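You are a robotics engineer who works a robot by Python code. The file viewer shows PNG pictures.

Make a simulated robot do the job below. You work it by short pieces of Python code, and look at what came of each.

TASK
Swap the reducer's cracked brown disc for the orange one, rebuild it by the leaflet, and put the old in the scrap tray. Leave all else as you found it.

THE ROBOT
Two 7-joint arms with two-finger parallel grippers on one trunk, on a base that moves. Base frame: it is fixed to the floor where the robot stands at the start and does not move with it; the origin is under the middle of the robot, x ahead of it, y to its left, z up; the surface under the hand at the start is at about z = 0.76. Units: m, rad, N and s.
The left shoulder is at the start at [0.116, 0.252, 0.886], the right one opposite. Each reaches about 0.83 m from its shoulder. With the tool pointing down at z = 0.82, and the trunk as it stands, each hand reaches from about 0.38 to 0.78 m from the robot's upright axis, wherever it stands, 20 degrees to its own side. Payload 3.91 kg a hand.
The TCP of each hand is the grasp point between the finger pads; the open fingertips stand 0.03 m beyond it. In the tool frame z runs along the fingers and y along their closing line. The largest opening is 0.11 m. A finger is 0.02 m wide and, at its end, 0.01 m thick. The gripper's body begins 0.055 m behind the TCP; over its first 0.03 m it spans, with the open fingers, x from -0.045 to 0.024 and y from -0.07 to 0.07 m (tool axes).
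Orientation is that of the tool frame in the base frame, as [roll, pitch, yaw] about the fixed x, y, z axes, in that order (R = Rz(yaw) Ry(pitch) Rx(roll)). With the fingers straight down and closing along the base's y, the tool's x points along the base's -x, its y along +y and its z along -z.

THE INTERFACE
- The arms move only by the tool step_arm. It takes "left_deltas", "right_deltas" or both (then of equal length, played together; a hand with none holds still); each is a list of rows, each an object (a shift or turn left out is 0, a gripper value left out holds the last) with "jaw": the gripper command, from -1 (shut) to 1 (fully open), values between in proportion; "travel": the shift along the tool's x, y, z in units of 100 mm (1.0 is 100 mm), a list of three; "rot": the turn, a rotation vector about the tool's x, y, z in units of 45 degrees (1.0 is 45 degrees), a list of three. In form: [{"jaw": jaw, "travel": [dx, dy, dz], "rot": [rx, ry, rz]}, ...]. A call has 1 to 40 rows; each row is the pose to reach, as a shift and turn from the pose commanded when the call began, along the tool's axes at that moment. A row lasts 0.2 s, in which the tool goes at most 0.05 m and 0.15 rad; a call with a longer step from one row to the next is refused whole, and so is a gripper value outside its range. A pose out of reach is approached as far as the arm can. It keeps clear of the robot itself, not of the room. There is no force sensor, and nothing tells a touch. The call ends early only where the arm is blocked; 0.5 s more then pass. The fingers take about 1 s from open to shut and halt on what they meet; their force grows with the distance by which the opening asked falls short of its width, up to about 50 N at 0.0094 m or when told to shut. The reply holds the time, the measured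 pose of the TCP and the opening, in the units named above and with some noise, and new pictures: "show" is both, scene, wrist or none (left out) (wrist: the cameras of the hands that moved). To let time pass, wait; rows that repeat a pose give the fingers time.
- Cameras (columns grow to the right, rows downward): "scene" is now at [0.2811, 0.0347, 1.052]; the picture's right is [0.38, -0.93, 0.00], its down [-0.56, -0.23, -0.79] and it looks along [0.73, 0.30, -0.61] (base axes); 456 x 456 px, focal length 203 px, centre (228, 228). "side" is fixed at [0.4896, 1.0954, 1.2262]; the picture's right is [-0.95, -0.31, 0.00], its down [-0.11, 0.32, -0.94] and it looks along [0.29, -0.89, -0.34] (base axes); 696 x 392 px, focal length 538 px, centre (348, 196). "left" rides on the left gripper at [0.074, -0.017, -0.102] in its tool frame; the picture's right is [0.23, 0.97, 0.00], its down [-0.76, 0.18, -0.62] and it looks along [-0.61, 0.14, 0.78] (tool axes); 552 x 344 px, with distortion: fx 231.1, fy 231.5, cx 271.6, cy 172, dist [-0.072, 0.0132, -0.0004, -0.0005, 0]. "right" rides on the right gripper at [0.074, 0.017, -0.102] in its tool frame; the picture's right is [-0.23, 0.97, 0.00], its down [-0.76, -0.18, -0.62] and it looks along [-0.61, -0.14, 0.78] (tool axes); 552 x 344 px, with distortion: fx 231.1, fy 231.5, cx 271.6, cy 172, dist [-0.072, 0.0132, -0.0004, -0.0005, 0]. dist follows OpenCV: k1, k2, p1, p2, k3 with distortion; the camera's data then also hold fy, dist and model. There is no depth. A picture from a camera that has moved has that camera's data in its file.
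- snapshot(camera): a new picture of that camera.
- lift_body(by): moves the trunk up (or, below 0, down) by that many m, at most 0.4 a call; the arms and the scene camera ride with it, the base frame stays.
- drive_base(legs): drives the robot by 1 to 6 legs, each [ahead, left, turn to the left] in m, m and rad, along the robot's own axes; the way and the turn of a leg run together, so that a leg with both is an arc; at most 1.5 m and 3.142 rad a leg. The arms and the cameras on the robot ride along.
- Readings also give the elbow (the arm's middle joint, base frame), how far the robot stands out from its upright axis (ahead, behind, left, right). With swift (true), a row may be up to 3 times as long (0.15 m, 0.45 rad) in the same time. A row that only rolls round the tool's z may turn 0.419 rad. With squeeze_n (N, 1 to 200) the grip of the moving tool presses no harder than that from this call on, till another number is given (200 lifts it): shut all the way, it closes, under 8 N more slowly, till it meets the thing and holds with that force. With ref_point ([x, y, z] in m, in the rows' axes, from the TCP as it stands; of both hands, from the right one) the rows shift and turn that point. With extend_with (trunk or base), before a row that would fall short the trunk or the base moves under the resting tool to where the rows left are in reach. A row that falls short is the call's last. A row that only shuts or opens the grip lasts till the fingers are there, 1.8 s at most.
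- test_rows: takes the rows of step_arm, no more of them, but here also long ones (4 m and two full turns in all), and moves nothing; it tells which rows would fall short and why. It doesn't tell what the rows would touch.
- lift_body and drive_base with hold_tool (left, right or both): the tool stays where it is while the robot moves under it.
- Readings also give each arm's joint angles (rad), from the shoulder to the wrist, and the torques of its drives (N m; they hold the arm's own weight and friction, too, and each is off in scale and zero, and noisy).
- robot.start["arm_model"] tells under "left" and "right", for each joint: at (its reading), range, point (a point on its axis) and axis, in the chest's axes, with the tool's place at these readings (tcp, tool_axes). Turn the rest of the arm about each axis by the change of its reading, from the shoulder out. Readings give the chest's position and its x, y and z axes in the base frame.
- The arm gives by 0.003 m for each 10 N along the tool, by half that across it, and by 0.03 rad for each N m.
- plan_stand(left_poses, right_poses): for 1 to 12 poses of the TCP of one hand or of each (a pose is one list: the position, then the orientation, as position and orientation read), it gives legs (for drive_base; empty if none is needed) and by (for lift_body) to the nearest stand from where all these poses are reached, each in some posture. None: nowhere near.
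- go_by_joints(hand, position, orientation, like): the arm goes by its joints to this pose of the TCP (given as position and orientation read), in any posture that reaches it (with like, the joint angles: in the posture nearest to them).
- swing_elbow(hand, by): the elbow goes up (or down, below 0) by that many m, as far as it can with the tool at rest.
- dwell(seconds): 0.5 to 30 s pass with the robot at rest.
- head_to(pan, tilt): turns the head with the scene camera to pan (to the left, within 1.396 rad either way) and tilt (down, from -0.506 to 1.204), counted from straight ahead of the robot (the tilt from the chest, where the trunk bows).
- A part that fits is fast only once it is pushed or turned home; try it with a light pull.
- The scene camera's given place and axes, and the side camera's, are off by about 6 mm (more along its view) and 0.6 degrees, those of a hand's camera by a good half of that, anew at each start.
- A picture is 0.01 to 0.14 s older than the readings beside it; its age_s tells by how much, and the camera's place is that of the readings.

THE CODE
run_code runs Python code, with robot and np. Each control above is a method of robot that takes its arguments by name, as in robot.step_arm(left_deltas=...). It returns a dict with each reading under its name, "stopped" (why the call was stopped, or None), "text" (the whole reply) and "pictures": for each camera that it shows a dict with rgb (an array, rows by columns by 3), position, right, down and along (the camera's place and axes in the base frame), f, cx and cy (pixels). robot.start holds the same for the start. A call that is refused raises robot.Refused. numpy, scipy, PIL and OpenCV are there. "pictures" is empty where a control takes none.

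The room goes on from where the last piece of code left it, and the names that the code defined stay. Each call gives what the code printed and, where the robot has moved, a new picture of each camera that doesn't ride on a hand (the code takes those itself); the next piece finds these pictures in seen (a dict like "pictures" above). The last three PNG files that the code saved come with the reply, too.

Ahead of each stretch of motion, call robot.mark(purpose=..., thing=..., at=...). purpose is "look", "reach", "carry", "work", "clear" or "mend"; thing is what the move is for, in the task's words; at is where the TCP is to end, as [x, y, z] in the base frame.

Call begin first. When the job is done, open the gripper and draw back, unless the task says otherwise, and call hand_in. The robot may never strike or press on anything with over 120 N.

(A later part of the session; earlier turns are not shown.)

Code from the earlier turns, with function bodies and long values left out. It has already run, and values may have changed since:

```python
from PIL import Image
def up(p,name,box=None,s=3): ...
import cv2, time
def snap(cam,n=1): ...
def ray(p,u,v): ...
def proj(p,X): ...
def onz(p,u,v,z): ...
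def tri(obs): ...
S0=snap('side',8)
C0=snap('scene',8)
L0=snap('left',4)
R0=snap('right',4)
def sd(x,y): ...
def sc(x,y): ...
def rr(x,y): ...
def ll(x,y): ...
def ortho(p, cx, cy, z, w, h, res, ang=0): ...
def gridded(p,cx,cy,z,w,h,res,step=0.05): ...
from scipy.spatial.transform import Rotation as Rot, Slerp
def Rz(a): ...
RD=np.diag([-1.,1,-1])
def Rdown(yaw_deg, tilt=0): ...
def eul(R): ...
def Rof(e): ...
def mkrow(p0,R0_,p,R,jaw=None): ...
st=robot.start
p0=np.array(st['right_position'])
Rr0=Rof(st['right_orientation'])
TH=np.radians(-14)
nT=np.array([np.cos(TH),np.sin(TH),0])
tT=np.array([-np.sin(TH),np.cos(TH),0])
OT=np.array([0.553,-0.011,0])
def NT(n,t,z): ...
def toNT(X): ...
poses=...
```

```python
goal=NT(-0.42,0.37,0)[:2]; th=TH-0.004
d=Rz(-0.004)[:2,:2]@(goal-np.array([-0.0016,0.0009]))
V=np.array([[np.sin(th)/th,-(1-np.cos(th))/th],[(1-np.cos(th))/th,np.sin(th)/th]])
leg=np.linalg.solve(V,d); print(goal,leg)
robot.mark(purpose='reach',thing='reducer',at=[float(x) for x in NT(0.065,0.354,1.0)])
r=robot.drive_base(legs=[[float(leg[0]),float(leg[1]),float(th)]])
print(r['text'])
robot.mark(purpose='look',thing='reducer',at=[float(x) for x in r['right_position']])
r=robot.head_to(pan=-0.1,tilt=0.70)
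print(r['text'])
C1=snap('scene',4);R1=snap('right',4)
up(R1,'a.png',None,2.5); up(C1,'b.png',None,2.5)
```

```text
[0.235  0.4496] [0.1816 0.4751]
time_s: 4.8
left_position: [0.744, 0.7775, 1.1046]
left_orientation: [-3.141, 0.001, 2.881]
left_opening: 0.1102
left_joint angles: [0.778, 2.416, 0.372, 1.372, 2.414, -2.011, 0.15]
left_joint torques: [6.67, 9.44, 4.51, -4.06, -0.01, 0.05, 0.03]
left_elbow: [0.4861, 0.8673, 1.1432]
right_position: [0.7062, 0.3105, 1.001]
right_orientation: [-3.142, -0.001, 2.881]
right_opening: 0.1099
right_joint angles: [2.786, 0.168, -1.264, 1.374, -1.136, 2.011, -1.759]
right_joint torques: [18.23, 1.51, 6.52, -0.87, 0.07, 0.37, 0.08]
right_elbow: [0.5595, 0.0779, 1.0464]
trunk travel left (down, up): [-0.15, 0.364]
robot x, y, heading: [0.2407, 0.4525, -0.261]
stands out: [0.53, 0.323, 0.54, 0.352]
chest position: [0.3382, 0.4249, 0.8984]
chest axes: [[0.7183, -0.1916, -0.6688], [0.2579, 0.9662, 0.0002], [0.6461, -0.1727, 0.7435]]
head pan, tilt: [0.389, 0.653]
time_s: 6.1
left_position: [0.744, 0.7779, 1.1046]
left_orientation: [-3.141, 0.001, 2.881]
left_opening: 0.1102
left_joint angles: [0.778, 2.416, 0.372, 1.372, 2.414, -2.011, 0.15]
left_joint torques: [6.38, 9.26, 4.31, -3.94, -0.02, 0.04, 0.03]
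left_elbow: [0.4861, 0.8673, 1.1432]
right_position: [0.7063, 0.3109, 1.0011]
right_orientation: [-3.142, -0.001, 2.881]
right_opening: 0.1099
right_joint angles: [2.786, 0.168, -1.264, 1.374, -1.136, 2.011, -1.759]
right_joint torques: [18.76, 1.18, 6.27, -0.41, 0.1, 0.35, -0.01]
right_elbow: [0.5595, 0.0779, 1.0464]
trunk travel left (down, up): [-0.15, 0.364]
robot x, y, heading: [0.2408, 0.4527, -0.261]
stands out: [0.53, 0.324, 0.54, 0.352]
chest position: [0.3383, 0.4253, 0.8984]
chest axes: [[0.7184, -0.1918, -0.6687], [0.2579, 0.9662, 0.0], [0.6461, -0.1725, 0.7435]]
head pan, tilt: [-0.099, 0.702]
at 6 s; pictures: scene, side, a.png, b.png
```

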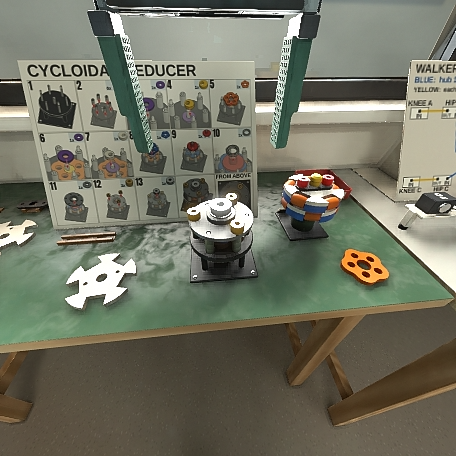

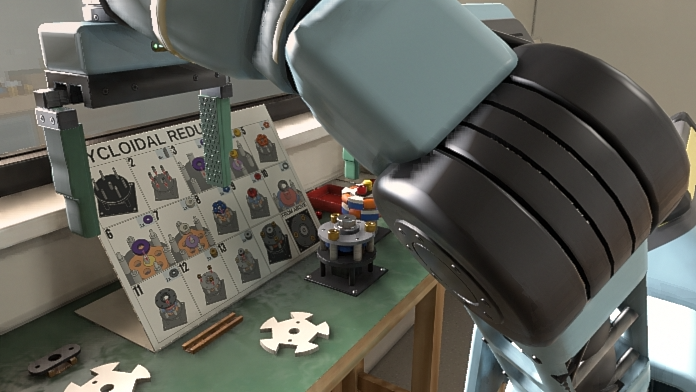

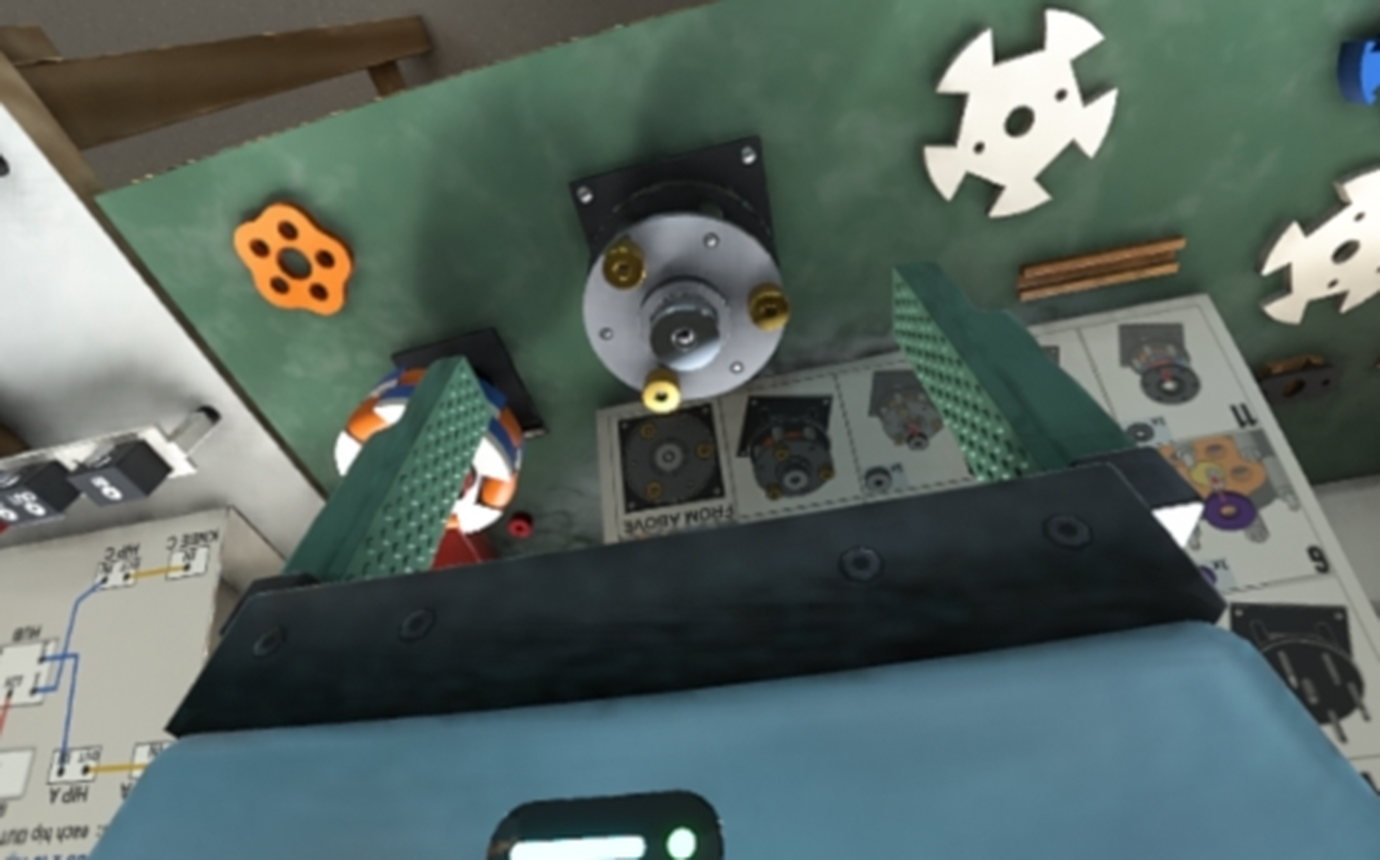

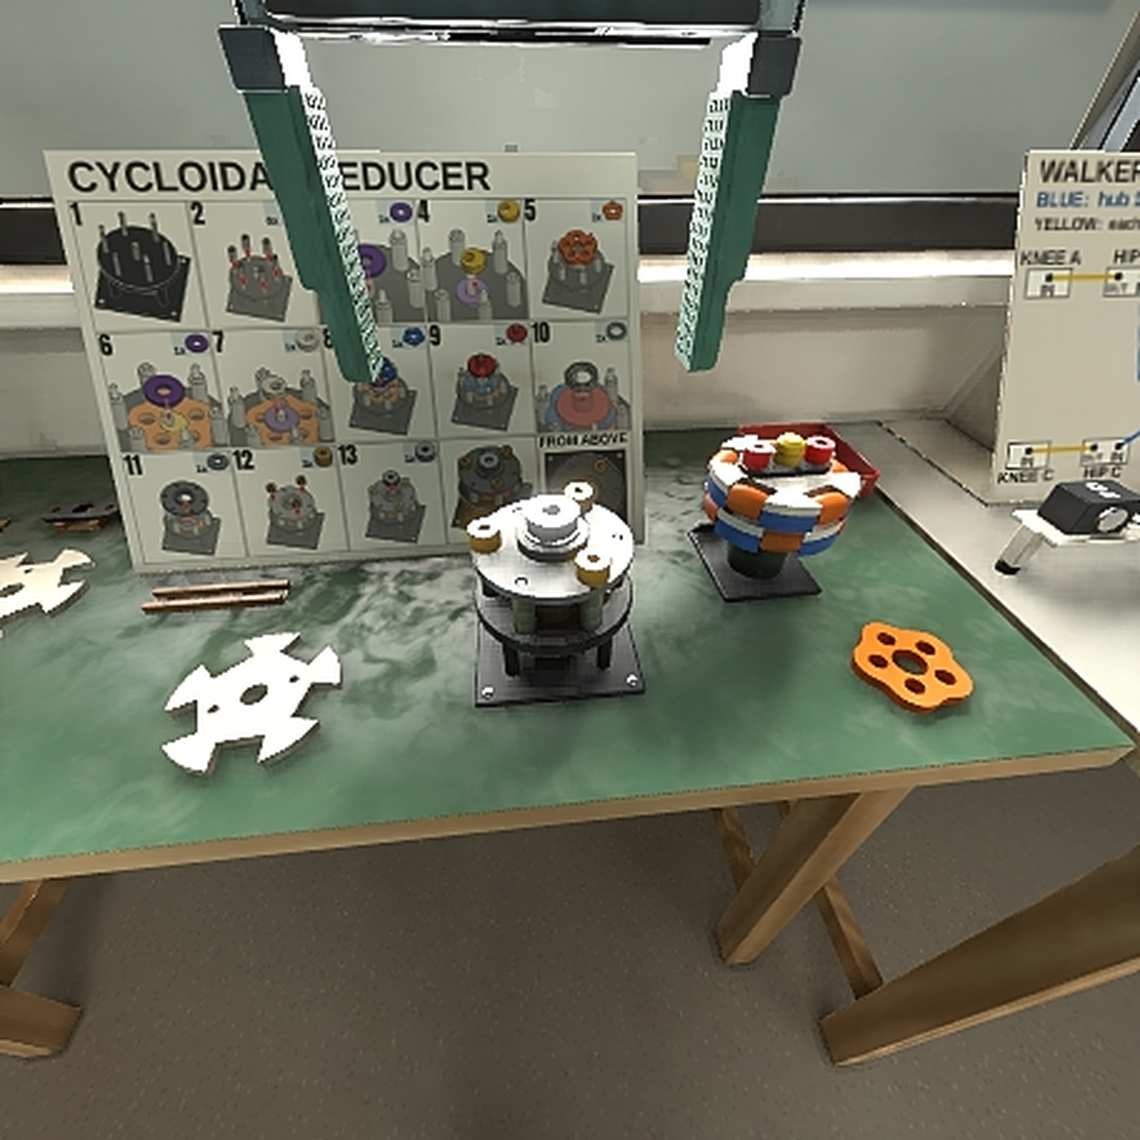

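```python
r=robot.snapshot(camera='right'); print(r.keys())
ps=[robot.snapshot(camera='right')['pictures']['right'] for i in range(10)]
print(np.array([p['position'] for p in ps])); print(np.array([p['along'] for p in ps]))
R1=snap('right',12); C1=snap('scene',12); S1=snap('side',8)
up(R1,'a.png',(220,45,330,175),9)
src=np.float32([[18.3,60],[254.3,61],[257.5,217.5],[53,228.5]])
M=cv2.getPerspectiveTransform(src,np.float32([[0,0],[1400,0],[1400,1000],[0,1000]]))
Image.fromarray(cv2.warpPerspective(C1['rgb'],M,(1400,1000),flags=cv2.INTER_CUBIC)).save('b.png')
up(R1['rgb'][::-1,::-1].copy(),'c.png',(40,100,330,230),4.5)
```

```text
dict_keys(['stopped', 'text', 'taken', 'pictures'])
[[0.6391 0.3463 1.1026]
 [0.6391 0.3463 1.1026]
 [0.6391 0.3463 1.1026]
 [0.6391 0.3463 1.1026]
 [0.6391 0.3463 1.1026]
 [0.6391 0.3463 1.1026]
 [0.6391 0.3463 1.1026]
 [0.6391 0.3463 1.1026]
 [0.6391 0.3463 1.1026]
 [0.6391 0.3463 1.1026]]
[[ 0.5488 -0.2943 -0.7825]
 [ 0.5488 -0.2943 -0.7825]
 [ 0.5488 -0.2943 -0.7825]
 [ 0.5488 -0.2943 -0.7825]
 [ 0.5488 -0.2943 -0.7825]
 [ 0.5488 -0.2943 -0.7825]
 [ 0.5488 -0.2943 -0.7825]
 [ 0.5488 -0.2943 -0.7825]
 [ 0.5488 -0.2943 -0.7825]
 [ 0.5488 -0.2943 -0.7825]]
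at 6 s; pictures: a.png, b.png, c.png
```

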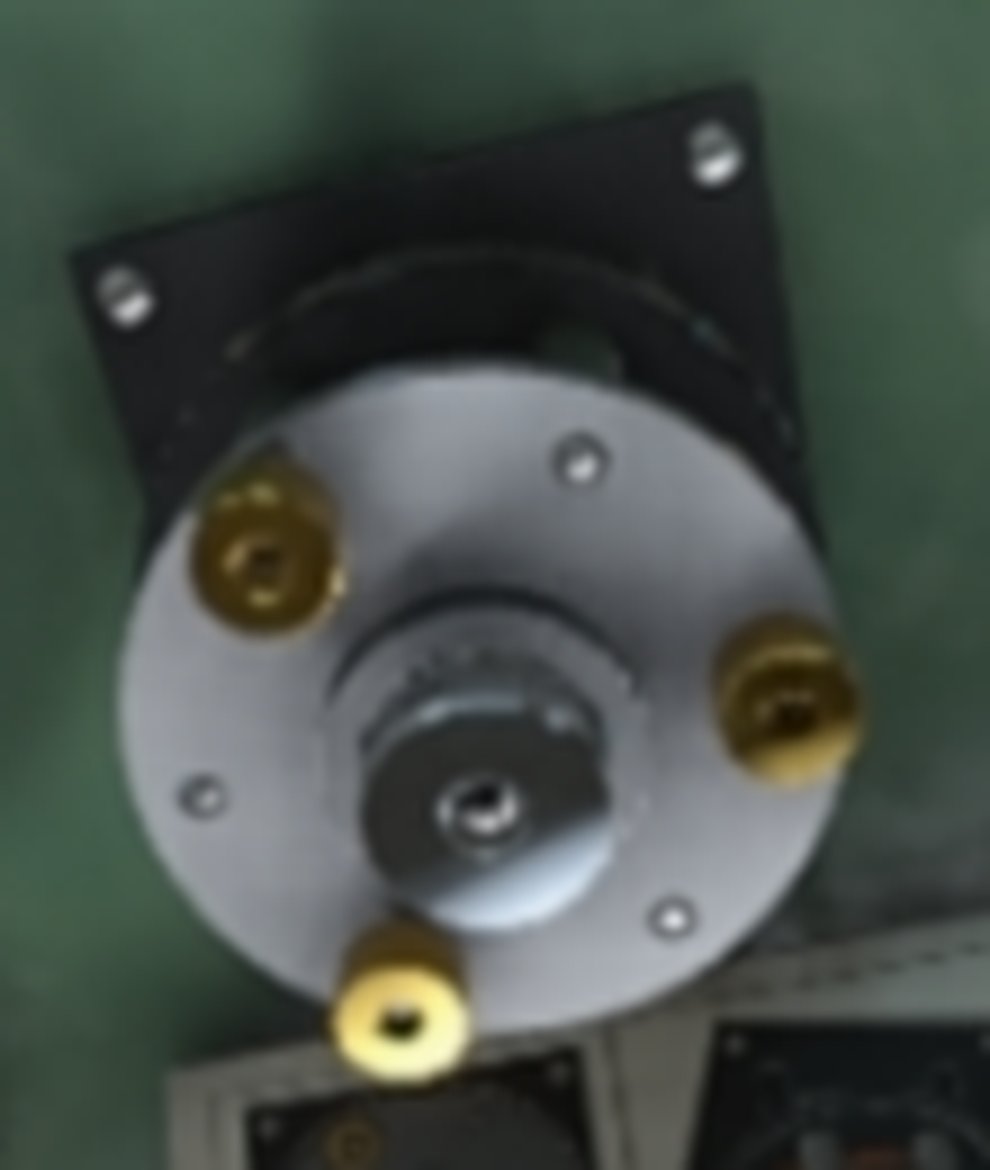

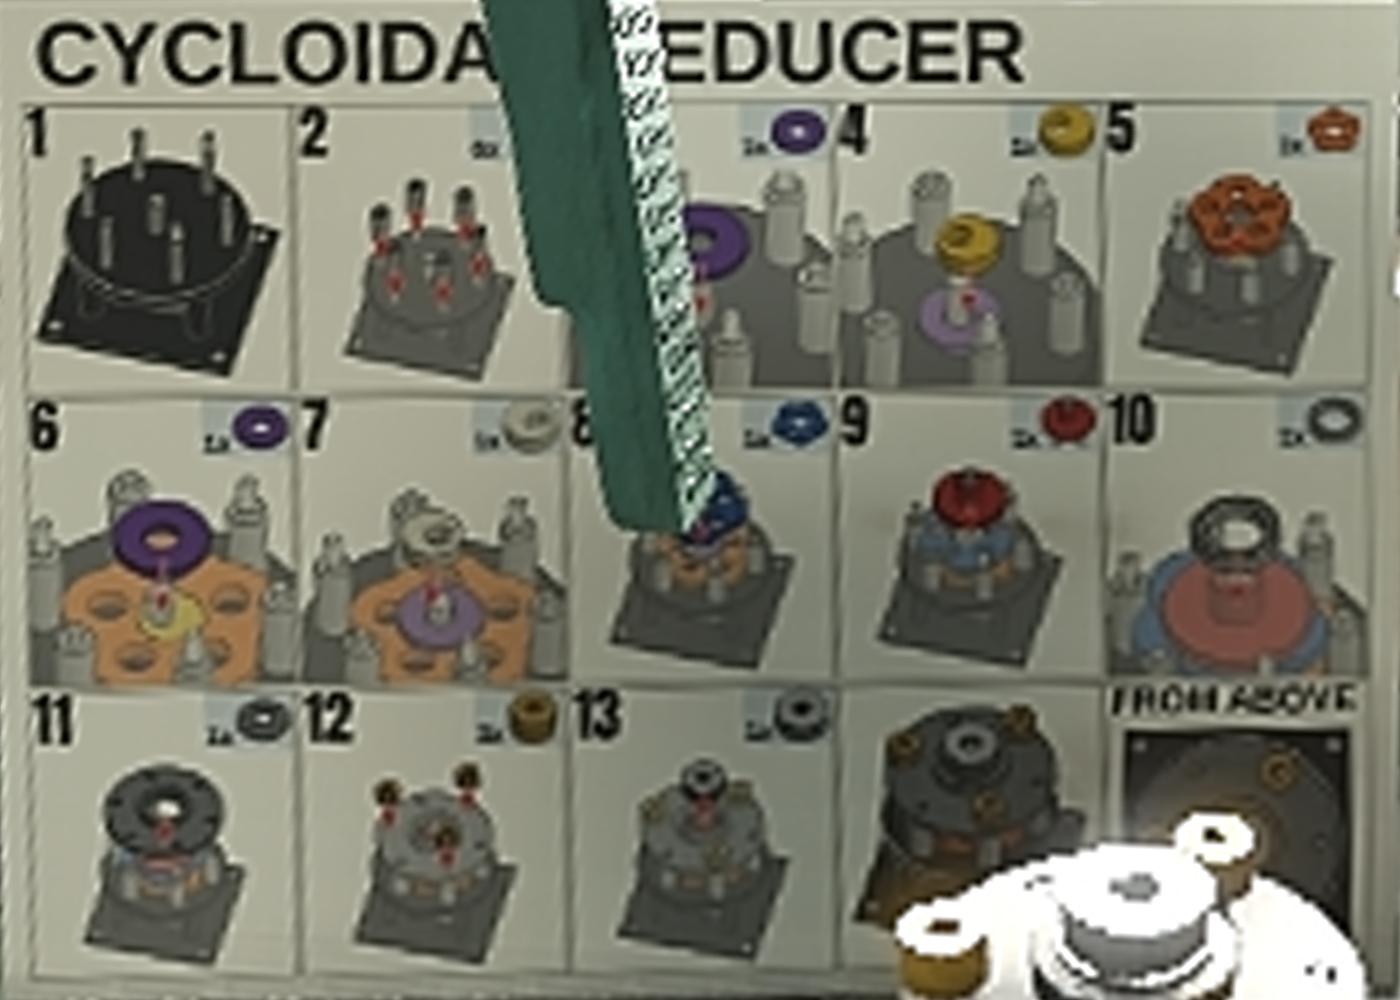

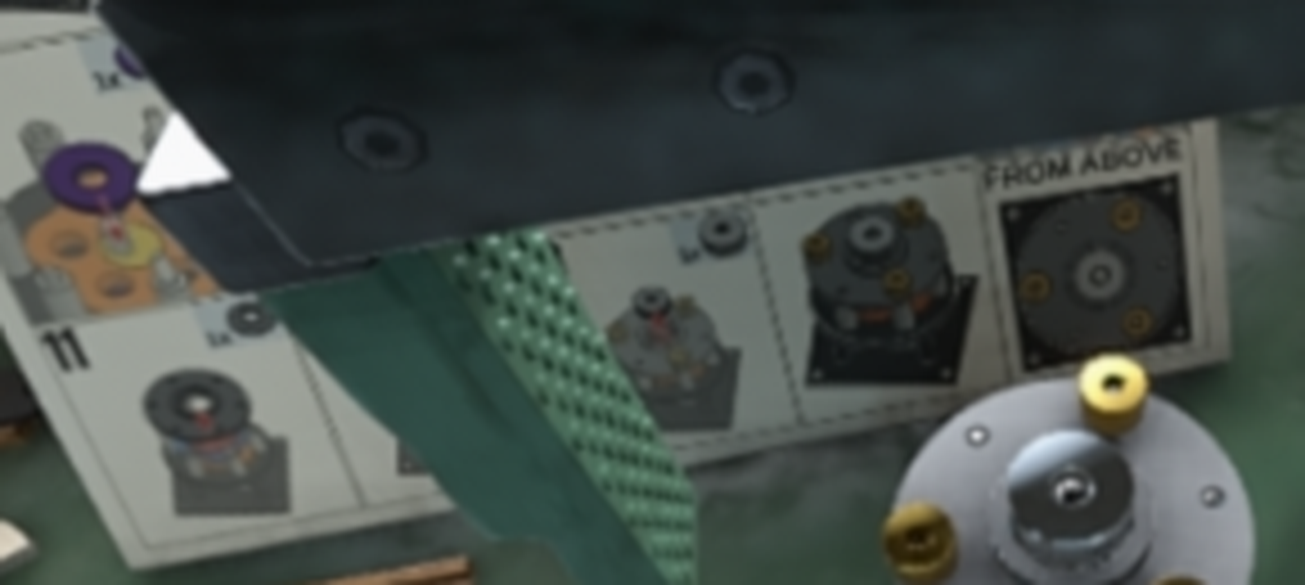

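```python
class S: pass
G=S()
G.r=robot.start
G.P=np.array([0.70625,0.3107,1.0010]); G.R=Rof([-3.1416,0,2.881]); G.jaw=1.0
G.last={'right_position':[0.7063,0.3109,1.0011],'right_orientation':[-3.142,-0.001,2.881],'right_opening':0.1099}
VIEWS={}
def jw(w): return float(np.clip(w/0.11*2-1,-1,1))
def yawof(R): return np.degrees(np.arctan2(-R[1,0],-R[0,0]))
def plan(wps,P0=None,R0=None,jaw0=None,acc=0.014):
    """wps: dict(p,yaw or R,v (m/row),r (corner radius),w (opening))"""
    P0=G.P if P0 is None else P0; R0=G.R if R0 is None else R0; j0=G.jaw if jaw0 is None else jaw0
    pts=[np.array(P0,float)];Rs=[R0];js=[j0];vs=[];rs=[0]
    for w in wps:
        pts.append(np.array(w.get('p',pts[-1]),float))
        Rs.append(w['R'] if 'R' in w else (Rdown(w['yaw']) if 'yaw' in w else Rs[-1]))
        js.append(jw(w['w']) if 'w' in w else js[-1]); vs.append(w.get('v',0.04)); rs.append(w.get('r',0))
    n=len(wps); L=[np.linalg.norm(pts[i+1]-pts[i]) for i in range(n)]
    us=np.linspace(0,n,n*400+1); XP=[];XV=[]
    sl=Slerp(np.arange(n+1),Rot.from_matrix(np.array(Rs)))
    for u in us:
        i=min(int(u),n-1);f=u-i;p=pts[i]+(pts[i+1]-pts[i])*f
        for k in (i,i+1):
            if 0<k<n and rs[k]>0 and L[k-1]>1e-6 and L[k]>1e-6:
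                a=min(rs[k]/L[k-1],.5 if rs[k-1]>0 else 1);b=min(rs[k]/L[k],.5 if rs[k+1]>0 else 1)
                if k-a<=u<=k+b:
                    s=(u-(k-a))/a/2 if u<=k else .5+(u-k)/b/2
                    A=pts[k]+(pts[k-1]-pts[k])*a;B=pts[k]+(pts[k+1]-pts[k])*b
                    p=(1-s)**2*A+2*s*(1-s)*pts[k]+s*s*B
        XP.append(p);XV.append(vs[i])
    XP=np.array(XP);XR=sl(us);XJ=np.interp(us,np.arange(n+1),js)
    ds=np.linalg.norm(np.diff(XP,axis=0),axis=1); da=(XR[:-1].inv()*XR[1:]).magnitude()
    de=np.maximum(ds,da*0.04/0.135)+1e-9; v=np.minimum(np.array(XV[1:]),0.045)
    v=np.where(da*0.04/0.135>ds,np.minimum(0.04,v*de/np.maximum(ds,1e-9)),v)
    vv=v.copy(); vv[0]=min(vv[0],acc*.6); vv[-1]=min(vv[-1],acc*.3)
    for i in range(1,len(vv)): vv[i]=min(vv[i],np.sqrt(vv[i-1]**2+2*acc*de[i]))
    for i in range(len(vv)-2,-1,-1): vv[i]=min(vv[i],np.sqrt(vv[i+1]**2+2*acc*de[i]))
    T=np.r_[0,np.cumsum(np.maximum(de/vv,da/0.135))]; N=max(1,int(np.ceil(T[-1]-1e-6)))
    uu=np.interp(np.linspace(0,T[-1],N+1)[1:],T,us); uu[-1]=n
    return [(np.array([np.interp(u,us,XP[:,k]) for k in range(3)]),sl(u).as_matrix(),float(np.interp(u,us,XJ))) for u in uu]
def meas(r=None):
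    r=G.last if r is None else r
    return np.array(r['right_position']),Rof(r['right_orientation'])
def report(r,tag=''):
    p,R=meas(r); e=(p-G.P)*1000; er=Rot.from_matrix(R@G.R.T).as_rotvec()*1000
    print(tag,'t=%.1f'%r['time_s'],'p',np.round(p,4),'yaw %.2f'%yawof(R),'err mm',np.round(e,1),'tool',np.round(G.R.T@e,1)[:2],'mrad',np.round(er,1),'open %.1f'%(r['right_opening']*1000),'STOP:'+str(r['stopped']) if r['stopped'] else '')
LOG=[]
def play(poses,tag='',**kw):
    for k in range(0,len(poses),40):
        ch=poses[k:k+40]
        rows=[mkrow(G.P,G.R,p,R,j) for p,R,j in ch]
        r=robot.step_arm(right_deltas=rows,**kw); G.last=r
        G.P,G.R,G.jaw=ch[-1][0].copy(),ch[-1][1].copy(),ch[-1][2]
        LOG.append((tag,G.P.copy(),G.R.copy(),{a:b for a,b in r.items() if a not in('pictures','text')}))
        if r['stopped']:
            report(r,tag); print(r['text']); G.P,G.R=meas(r); raise RuntimeError('stopped: '+str(r['stopped']))
    report(r,tag); return r
def go(wps,tag='',**kw): return play(plan(wps),tag,**kw)
def test(wps):
    ps=plan(wps); ps=ps[::-1][::max(1,int(np.ceil(len(ps)/40)))][::-1]
    print(len(ps),robot.test_rows(right_deltas=[mkrow(G.P,G.R,p,R,j) for p,R,j in ps])['text'])
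def view(name,n=6):
    p=snap('right',n); p['tp'],p['tR']=meas(); p['open']=G.last['right_opening']; p['cmd']=(G.P.copy(),G.R.copy()); VIEWS[name]=p; return p
V1=view('v1',12)
# nominal camera in tool frame
tp,tR=meas(); 
print(tR.T@(V1['position']-tp),tR.T@V1['right'],tR.T@V1['down'],tR.T@V1['along'])
tp0,tR0=meas(robot.start); q=robot.start['pictures']['right']
print(tR0.T@(q['position']-tp0),tR0.T@q['right'],tR0.T@q['down'],tR0.T@q['along'])
def overlay(p,box,s,lines,pts=None,gain=1.0):
    a=np.clip(p['rgb'].astype(float)*gain,0,255).astype(np.uint8)
    im=np.array(Image.fromarray(a).crop(box).resize((int((box[2]-box[0])*s),int((box[3]-box[1])*s)),Image.BICUBIC))
    for l in lines:
        q=(proj(p,np.array(l))-np.array(box[:2])+.5)*s-.5
        cv2.polylines(im,[np.round(q*16).astype(np.int32)],False,(255,0,255),1,cv2.LINE_AA,4)
    return im
def fingerlines(tp,tR,w):
    out=[]
    for sg in(1,-1):
        y=sg*w/2;y2=sg*(w/2+.01)
        out.append([tp+tR@np.array(v) for v in [(.01,y,-.03),(.01,y,0),(.01,y,.03),(-.01,y,.03),(-.01,y,0),(-.01,y,-.03)]])
        out.append([tp+tR@np.array(v) for v in [(.01,y,.03),(.01,y2,.03),(.01,y2,0)]])
    return out
fl=fingerlines(tp,tR,0.11)
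Image.fromarray(np.hstack([overlay(V1,(120,100,220,240),7,fl,gain=1.4),overlay(V1,(340,80,440,220),7,fl,gain=1.4)])).save('a.png')
Image.fromarray(overlay(C1,(80,0,330,170),5,fl)).save('b.png')
```

```text
[ 0.0742  0.0169 -0.1014] [-0.2276  0.9737  0.0018] [-0.7615 -0.1769 -0.6235] [-0.6069 -0.1433  0.7818]
[ 0.0741  0.0152 -0.1015] [-0.2265  0.974   0.0023] [-0.7627 -0.1759 -0.6223] [-0.6057 -0.1427  0.7828]
at 6 s; pictures: a.png, b.png
```

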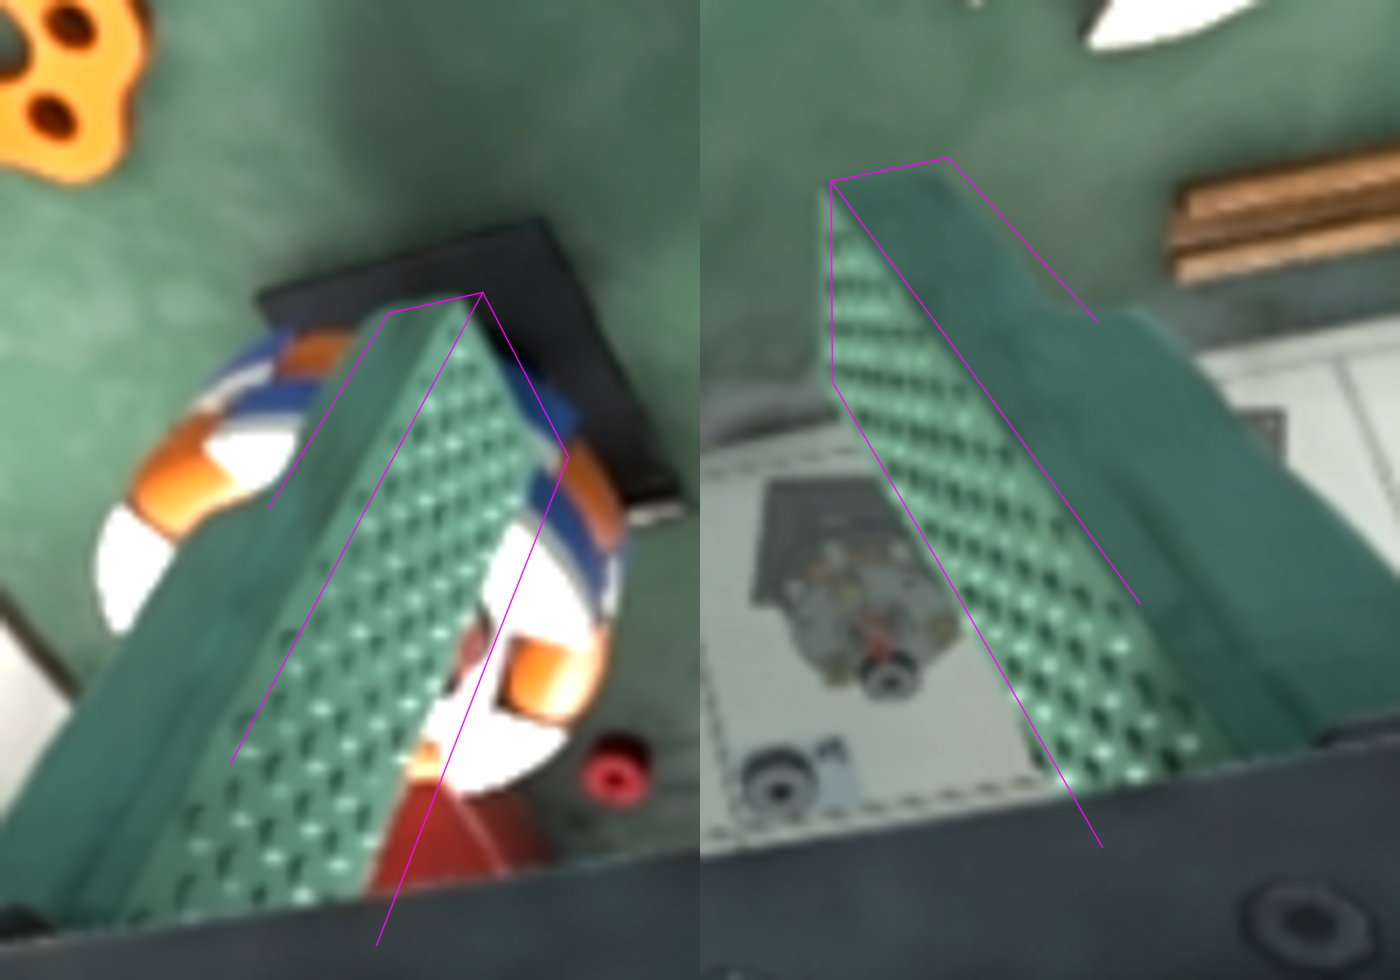

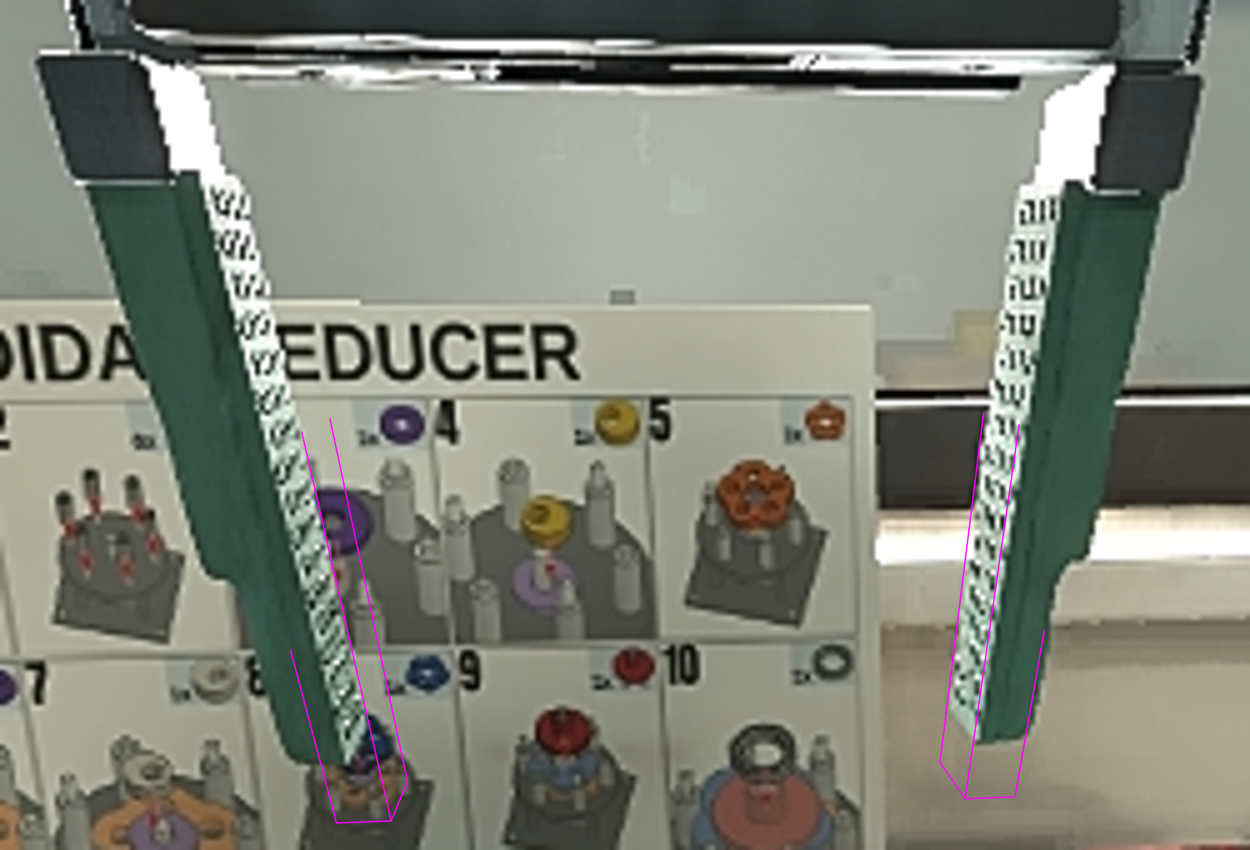

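```python
print(onz(V1,220+(484+.5)/9-.5,45+(808+.5)/9-.5,0.879))
K0=onz(V1,220+(484+.5)/9-.5+2.5,45+(808+.5)/9-.5,0.879); print(K0)
tgt=[K0[0],K0[1],0.932]
robot.mark(purpose='reach',thing='knob',at=[float(x) for x in tgt])
go([dict(p=tgt,yaw=0,w=0.044)],'hover knob')
V2=view('v2',12); C2=snap('scene',6); S2=snap('side',6)
print(G.last['right_joint angles'],G.last['chest position'],G.last['robot x, y, heading'])
tp,tR=meas(); print(tR.T@(V2['position']-tp),tR.T@V2['right'],tR.T@V2['down'],tR.T@V2['along'])
up(V2,'a.png',None,2.5); up(V2,'b.png',(195,30,345,200),7)
```

```text
[0.7503 0.2887 0.879 ]
[0.7516 0.2911 0.879 ]
hover knob t=7.5 p [0.7519 0.2903 0.9322] yaw 0.15 err mm [ 0.3 -0.8  0.2] tool [-0.3 -0.8] mrad [0.6 5.  2.6] open 43.6 
[2.653, 0.197, -1.337, 1.382, -1.265, 1.923, -2.122] [0.3379, 0.4266, 0.9008] [0.2408, 0.4527, -0.261]
[ 0.075   0.0185 -0.1023] [-0.2289  0.9734  0.0014] [-0.7616 -0.1781 -0.6231] [-0.6062 -0.1437  0.7822]
at 7 s; pictures: scene, side, a.png, b.png
```

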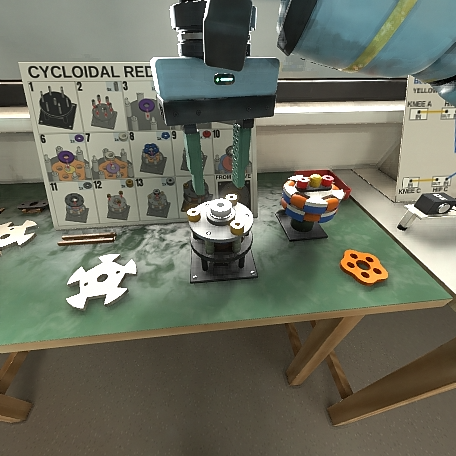

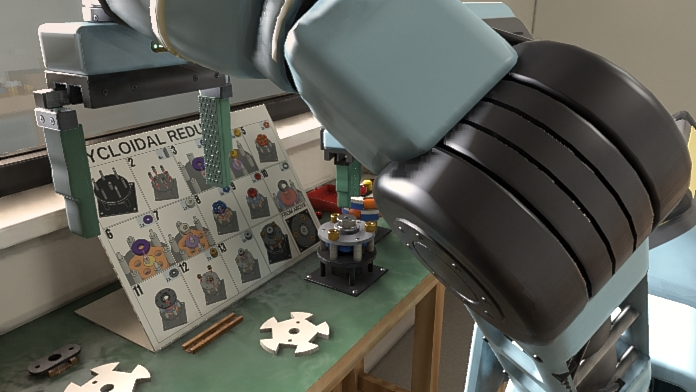

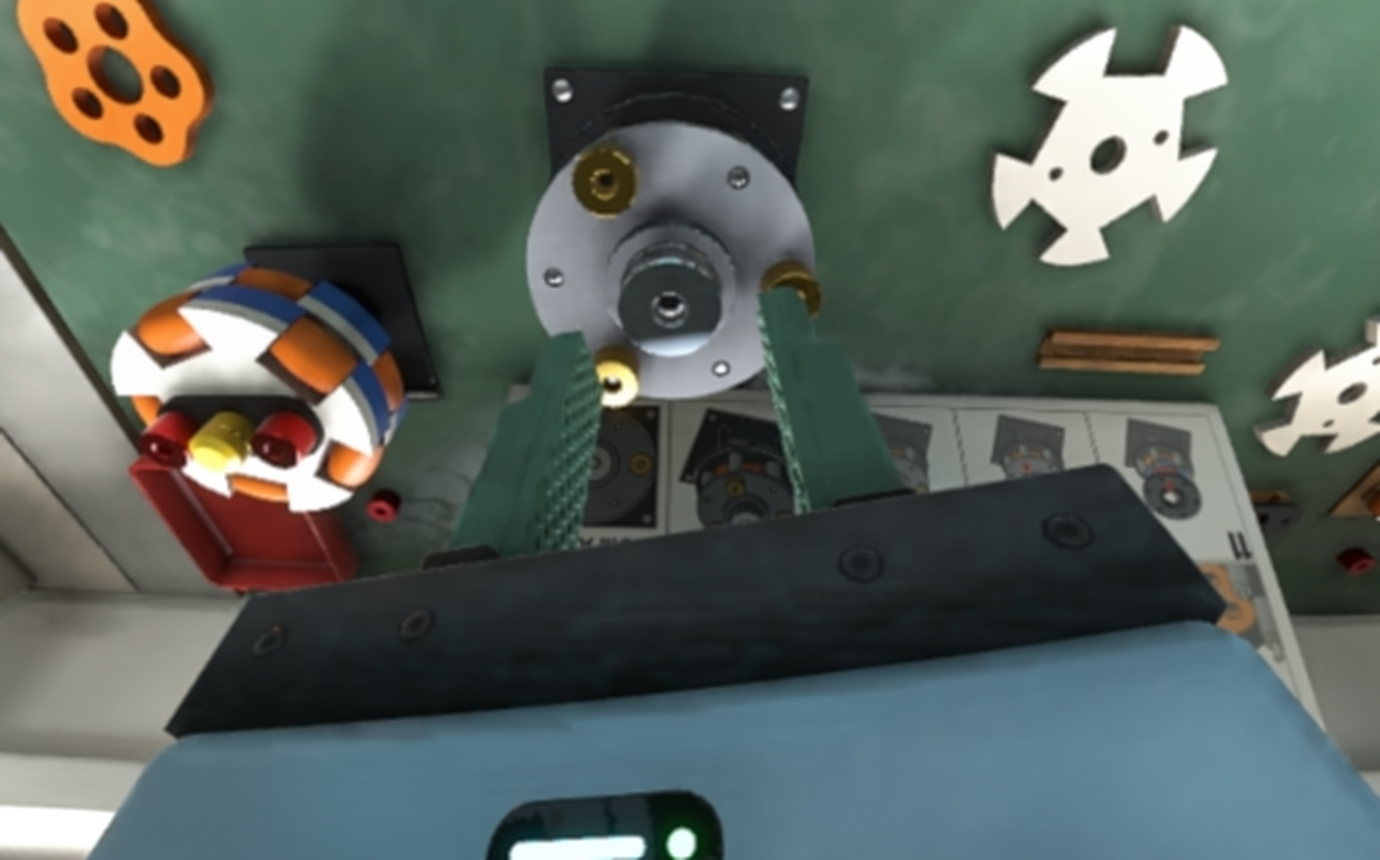

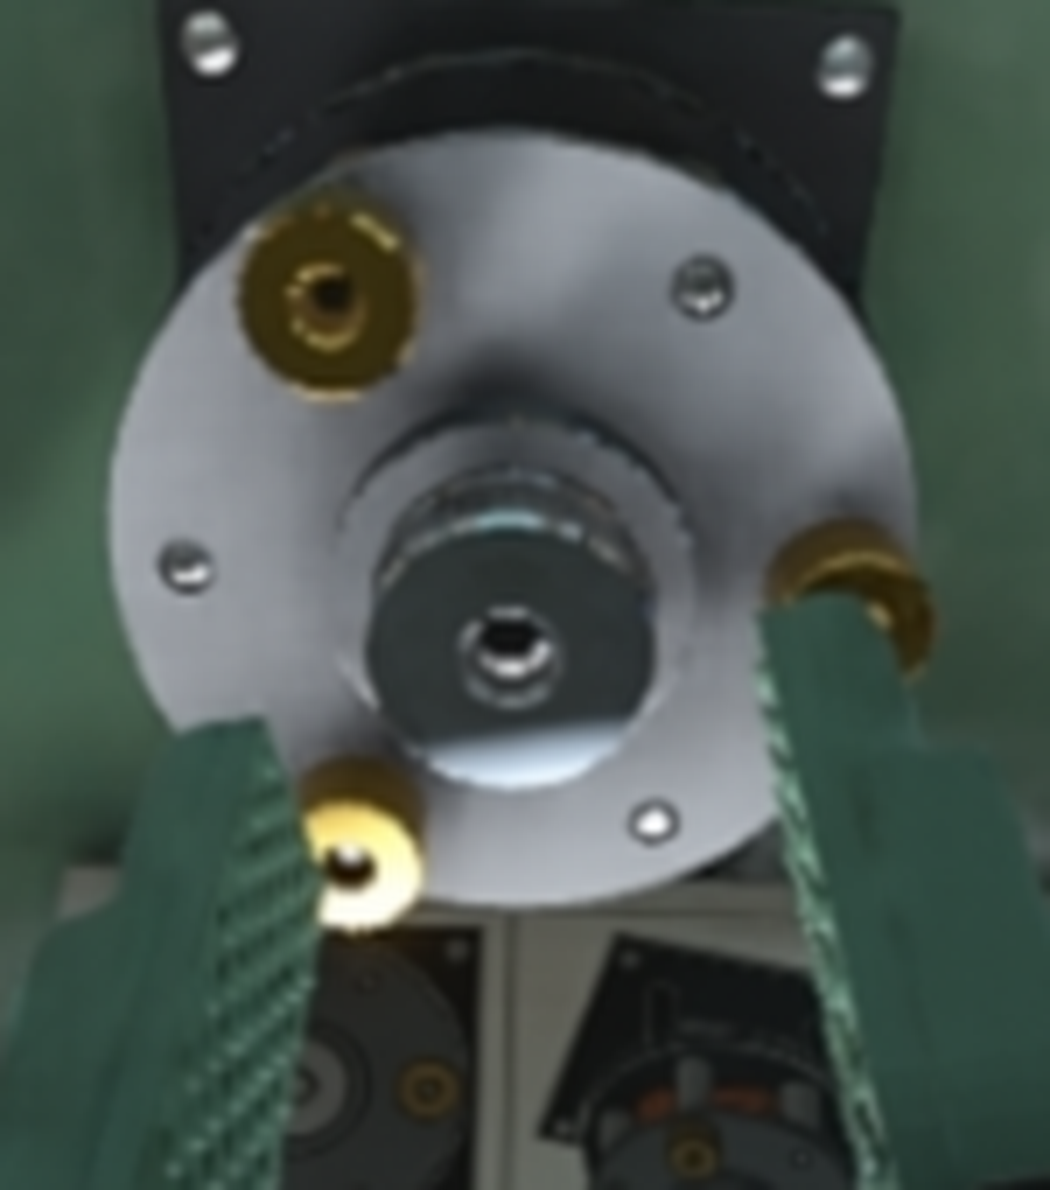

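```python
from scipy.optimize import least_squares
from scipy.sparse import lil_matrix
CAMP0=np.array([0.0744,0.0171,-0.1019])
_r=np.array([-0.2277,0.9737,0.0012]);_d=np.array([-0.7619,-0.177,-0.623]);_a=np.array([-0.6063,-0.1432,0.7823])
U_,_,Vt_=np.linalg.svd(np.stack([_r,_d,_a],1)); CAMR0=U_@Vt_
G.cal=np.zeros(6)
def camof(v,cal=None,dp=None):
    cal=G.cal if cal is None else cal
    dp=v.get('dp',np.zeros(6)) if dp is None else dp
    tp=v['tp']+dp[:3]; tR=Rot.from_rotvec(dp[3:]).as_matrix()@v['tR']
    Rc=tR@Rot.from_rotvec(cal[3:]).as_matrix()@CAMR0
    q=dict(v); q.update(position=tp+tR@(CAMP0+cal[:3]),right=Rc[:,0],down=Rc[:,1],along=Rc[:,2],tp2=tp,tR2=tR); return q
def toolcam(v,cal=None):
    q=dict(v); q['tp']=np.zeros(3); q['tR']=np.eye(3); return camof(q,cal,np.zeros(6))
def px(box,s,x,y): return (box[0]+(x+.5)/s-.5,box[1]+(y+.5)/s-.5)
def gmask(v):
    m=np.full((344,552),255,np.uint8)
    cv2.fillPoly(m,[np.int32([[0,300],[60,288],[95,232],[446,181],[495,240],[552,320],[552,344],[0,344]])],0)
    tc=toolcam(v); w=v['open']
    for sg in(1,-1):
        pts=[(x,sg*(w/2+y),z) for x in(-.013,.013) for y,z in((-.002,.033),(.012,.033),(.018,.005),(.022,-.06),(-.002,-.06))]
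        cv2.fillConvexPoly(m,cv2.convexHull(np.int32(proj(tc,np.array(pts)))),0)
    if 'held' in v:
        rad,z0,z1=v['held']; a=np.linspace(0,6.28,24)
        pts=[(rad*np.cos(t),rad*np.sin(t),z) for t in a for z in(z0,z1)]
        cv2.fillConvexPoly(m,cv2.convexHull(np.int32(proj(tc,np.array(pts)))),0)
    m[:3]=0;m[:,:3]=0;m[:,-3:]=0
    return m
def gray(v):
    if 'g' not in v: v['g']=cv2.cvtColor(v['rgb'],cv2.COLOR_RGB2GRAY).astype(np.float32); v['m']=gmask(v)
    return v['g']
def patch(c,img,X,e1,e2,h,res):
    g=np.arange(-h,h+1)*res; uu,vv=np.meshgrid(g,g)
    q=proj(c,(X+uu[...,None]*e1+vv[...,None]*e2).reshape(-1,3)).reshape(len(g),len(g),2).astype(np.float32)
    return cv2.remap(img,q[...,0],q[...,1],cv2.INTER_CUBIC if img.dtype==np.float32 else cv2.INTER_NEAREST,borderValue=0)
def basis(n):
    e1=np.cross([0,1,0],n);e1/=np.linalg.norm(e1);return e1,np.cross(n,e1)
def match(F,name,sr=10,thr=0.9):
    v=VIEWS[name];rv=VIEWS[F['ref']];gray(v);gray(rv);c=camof(v);rc=camof(rv)
    e1,e2=basis(F['n']);res=0.0005;h=F.get('h',14)
    d=ray(rc,*F['obs'][F['ref']]); X=rc['position']+d*((F['X']-rc['position'])@F['n'])/(d@F['n'])
    dv=X-c['position']
    if dv@c['along']<0.5*np.linalg.norm(dv): return None
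    if patch(c,v['m'],X,e1,e2,h+2,res).min()==0: return None
    T=patch(rc,rv['g'],X,e1,e2,h,res);I=patch(c,v['g'],X,e1,e2,h+sr,res)
    Rm=cv2.matchTemplate(I,T,cv2.TM_CCOEFF_NORMED);_,mx,_,(i,j)=cv2.minMaxLoc(Rm)
    if mx<thr or i in(0,2*sr) or j in(0,2*sr): return None
    W=Rm[j-1:j+2,i-1:i+2].astype(float);g=np.array([W[1,2]-W[1,0],W[2,1]-W[0,1]])/2
    H=np.array([[W[1,2]+W[1,0]-2*W[1,1],(W[2,2]+W[0,0]-W[0,2]-W[2,0])/4],[0,W[2,1]+W[0,1]-2*W[1,1]]]);H[1,0]=H[0,1]
    if np.linalg.eigvalsh(H).max()>-0.004: return None
    o=-np.linalg.solve(H,g)
    if np.abs(o).max()>1.2: return None
    return tuple(proj(c,X+(i+o[0]-sr)*res*e1+(j+o[1]-sr)*res*e2)[0])
FE=[]
def addfeats(name,poly,X0,n,maxn=25,q=0.08):
    v=VIEWS[name];g=gray(v);m=np.zeros_like(v['m']);cv2.fillPoly(m,[np.int32(poly)],255);m&=cv2.erode(v['m'],np.ones((17,17),np.uint8))
    pts=cv2.goodFeaturesToTrack(g,maxn,q,7,mask=m,blockSize=5);c=camof(v);n=np.array(n,float);n/=np.linalg.norm(n)
    for u,vv in pts[:,0]:
        d=ray(c,u,vv);X=c['position']+d*((np.array(X0)-c['position'])@n)/(d@n)
        FE.append(dict(ref=name,X=X,n=n,obs={name:(float(u),float(vv))}))
def t25(x,y): return px((0,0),2.5,x,y)
A,_=tri([(V1,*t25(597,409)),(V2,*t25(511,386))]);B,_=tri([(V1,*t25(1205,294)),(V2,*t25(1217,405))])
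Ct,e=tri([(S0,58,152),(C1,18.3,60)]);print(A,B,Ct,e)
nL=np.cross(B-A,Ct-B);nL/=np.linalg.norm(nL);nL*=np.sign(nL[2]);print(nL)
UP=[0,0,1.]
addfeats('v1',np.array([[900,0],[1140,0],[1140,225],[900,225]])/2.5,[0,0,.775],UP)
addfeats('v1',np.array([[220,190],[365,190],[365,325],[220,325]])/2.5,[0,0,.777],UP,10)
addfeats('v1',np.array([[1240,160],[1380,160],[1380,330],[1240,330]])/2.5,[0,0,.775],UP,10)
addfeats('v1',np.array([[610,420],[1200,305],[1370,800],[610,560]])/2.5,A,nL,50,0.03)
addfeats('v2',np.array([[520,410],[1210,415],[1290,620],[520,560]])/2.5,A,nL,30,0.03)
for F in FE:
    for nm in VIEWS:
        if nm!=F['ref']:
            o=match(F,nm,14)
            if o: F['obs'][nm]=o
print(len(FE),sum(len(F['obs'])>1 for F in FE))
b1=(220,45);b2=(195,30)
MAN={}
def man(nm,**obs):
    F=MAN.setdefault(nm,dict(obs={},n=np.array(UP),manual=True))
    F['obs'].update(obs); F['X']=tri([(camof(VIEWS[k]),*o) for k,o in F['obs'].items()])[0]
man('s1',v1=px(b1,9,125,296),v2=px(b2,7,210,43));man('s2',v1=px(b1,9,714,154),v2=px(b2,7,845,67))
man('h1',v1=px(b1,9,581,461),v2=px(b2,7,703,287));man('h2',v1=px(b1,9,202,797),v2=px(b2,7,187,567));man('h3',v1=px(b1,9,673,918),v2=px(b2,7,653,821))
man('knob',v1=px(b1,9,484,813),v2=px(b2,7,511,656));man('nutA',v1=px(b1,9,264,568),v2=px(b2,7,327,304));man('nutC',v1=px(b1,9,401,1025),v2=px(b2,7,348,870))
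# fingertip corners (tool frame, pixel)
FING=[((.0095,-.055,.0295),px((120,100),7,462,295)),((-.0095,-.055,.0295),px((120,100),7,537,450)),((.0095,.055,.0295),px((340,80),7,122,188)),((-.0095,.055,.0295),px((340,80),7,120,385)),
      ((.0095,-.022,.0295),px(b2,7,264,716)),((.0095,.022,.0295),px(b2,7,757,603)),((-.0095,-.022,.0295),px(b2,7,322,885))]
def BA(names=None,sp=0.0004,sa=0.001,sf=1.0,verbose=True):
    names=list(VIEWS) if names is None else names
    fs=[F for F in FE+list(MAN.values()) if sum(k in names for k in F['obs'])>1]
    ob={nm:([i for i,F in enumerate(fs) if nm in F['obs']],np.array([F['obs'][nm] for F in fs if nm in F['obs']])) for nm in names}
    nv=len(names)
    def res(x):
        cal=x[:6];D=x[6:6+6*nv].reshape(nv,6);X=x[6+6*nv:].reshape(-1,3);out=[]
        for k,nm in enumerate(names):
            if len(ob[nm][0]): out.append(((proj(camof(VIEWS[nm],cal,D[k]),X[ob[nm][0]])-ob[nm][1])/0.25).ravel())
        out.append((D/np.array([sp]*3+[sa]*3)).ravel());out.append(cal/np.array([.003]*3+[.006]*3))
        out.append(((proj(toolcam(V1,cal),np.array([f[0] for f in FING]))-np.array([f[1] for f in FING]))/sf).ravel())
        return np.concatenate(out)
    x=np.r_[G.cal,np.concatenate([VIEWS[n].get('dp',np.zeros(6)) for n in names]),np.concatenate([F['X'] for F in fs])]
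    no=sum(2*len(ob[n][0]) for n in names)
    for it in range(8):
        r0=res(x);J=np.zeros((len(r0),len(x)));eps=1e-6
        for j in range(6+6*nv):
            y=x.copy();y[j]+=eps;J[:,j]=(res(y)-r0)/eps
        idx=np.concatenate([np.repeat(ob[n][0],2) for n in names]).astype(int)
        for k in range(3):
            y=x.copy();y[6+6*nv+k::3]+=eps;J[np.arange(no),6+6*nv+3*idx+k]=((res(y)-r0)/eps)[:no]
        w=np.ones(len(r0));w[:no]=1/(1+np.repeat((r0[:no].reshape(-1,2)**2).sum(1),2)/(4 if it>1 else 50))
        H=J.T@(J*w[:,None]);H[np.diag_indices_from(H)]+=1e2;dx=-np.linalg.solve(H,J.T@(w*r0));x=x+dx
        if it>2 and np.abs(dx[:6+6*nv]).max()<1e-5: break
    r0=res(x);G.cal=x[:6].copy()
    for k,n in enumerate(names): VIEWS[n]['dp']=x[6+6*k:12+6*k].copy()
    for i,F in enumerate(fs): F['X']=x[6+6*nv+3*i:9+6*nv+3*i].copy()
    if verbose:
        print('cal mm/mrad',np.round(G.cal*1000,2),'sd',np.round(np.sqrt(np.diag(np.linalg.inv(H))[:6])*1000,2),'med px %.2f'%(np.median(np.abs(r0[:no]))*.25),'nobs',no//2)
        print('finger res',np.round(r0[-2*len(FING):]*sf,1))
        for n in names[-6:]: print(n,len(ob[n][0]),np.round(VIEWS[n]['dp']*1000,2))
BA()
for k,F in MAN.items(): print(k,F['X'])
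```

```text
[0.8179 0.1864 0.7877] [0.931  0.5748 0.7727] [1.0748 0.5518 1.0398] [array([-0.08, -2.81]), array([0.67, 2.69])]
[-0.8399  0.2628  0.4748]
87 60
cal mm/mrad [-1.66  0.93  2.02  0.2  -0.76 -4.12] sd [0.65 0.73 0.76 4.19 3.82 4.  ] med px 0.02 nobs 136
finger res [-0.7  0.   0.5  0.6 -0.1 -0.5  0.3 -0.9  0.2 -0.4 -1.   1.3  0.9 -0.3]
v1 68 [ 0.07 -0.16  0.13  0.09 -0.48 -0.26]
v2 68 [-0.07  0.16 -0.13 -0.17  0.41  0.22]
s1 [0.7017 0.2524 0.7608]
s2 [0.7257 0.3441 0.7617]
h1 [0.7301 0.315  0.8454]
h2 [0.7473 0.2489 0.8486]
h3 [0.7987 0.2969 0.843 ]
knob [0.7586 0.2867 0.867 ]
nutA [0.7197 0.2763 0.8581]
nutC [0.7878 0.258  0.858 ]
at 7 s; pictures: none, as the robot has not moved
```

```python
tp,tR=meas()
fl=fingerlines(tp,tR,0.044)
Image.fromarray(np.hstack([overlay(S2,(310,150,390,300),8,[]),overlay(S2,(310,150,390,300),8,fl)])).save('a.png')
Image.fromarray(np.hstack([overlay(C2,(180,160,265,290),8,[]),overlay(C2,(180,160,265,290),8,fl)])).save('b.png')
```

```text
at 7 s; pictures: a.png, b.png
```

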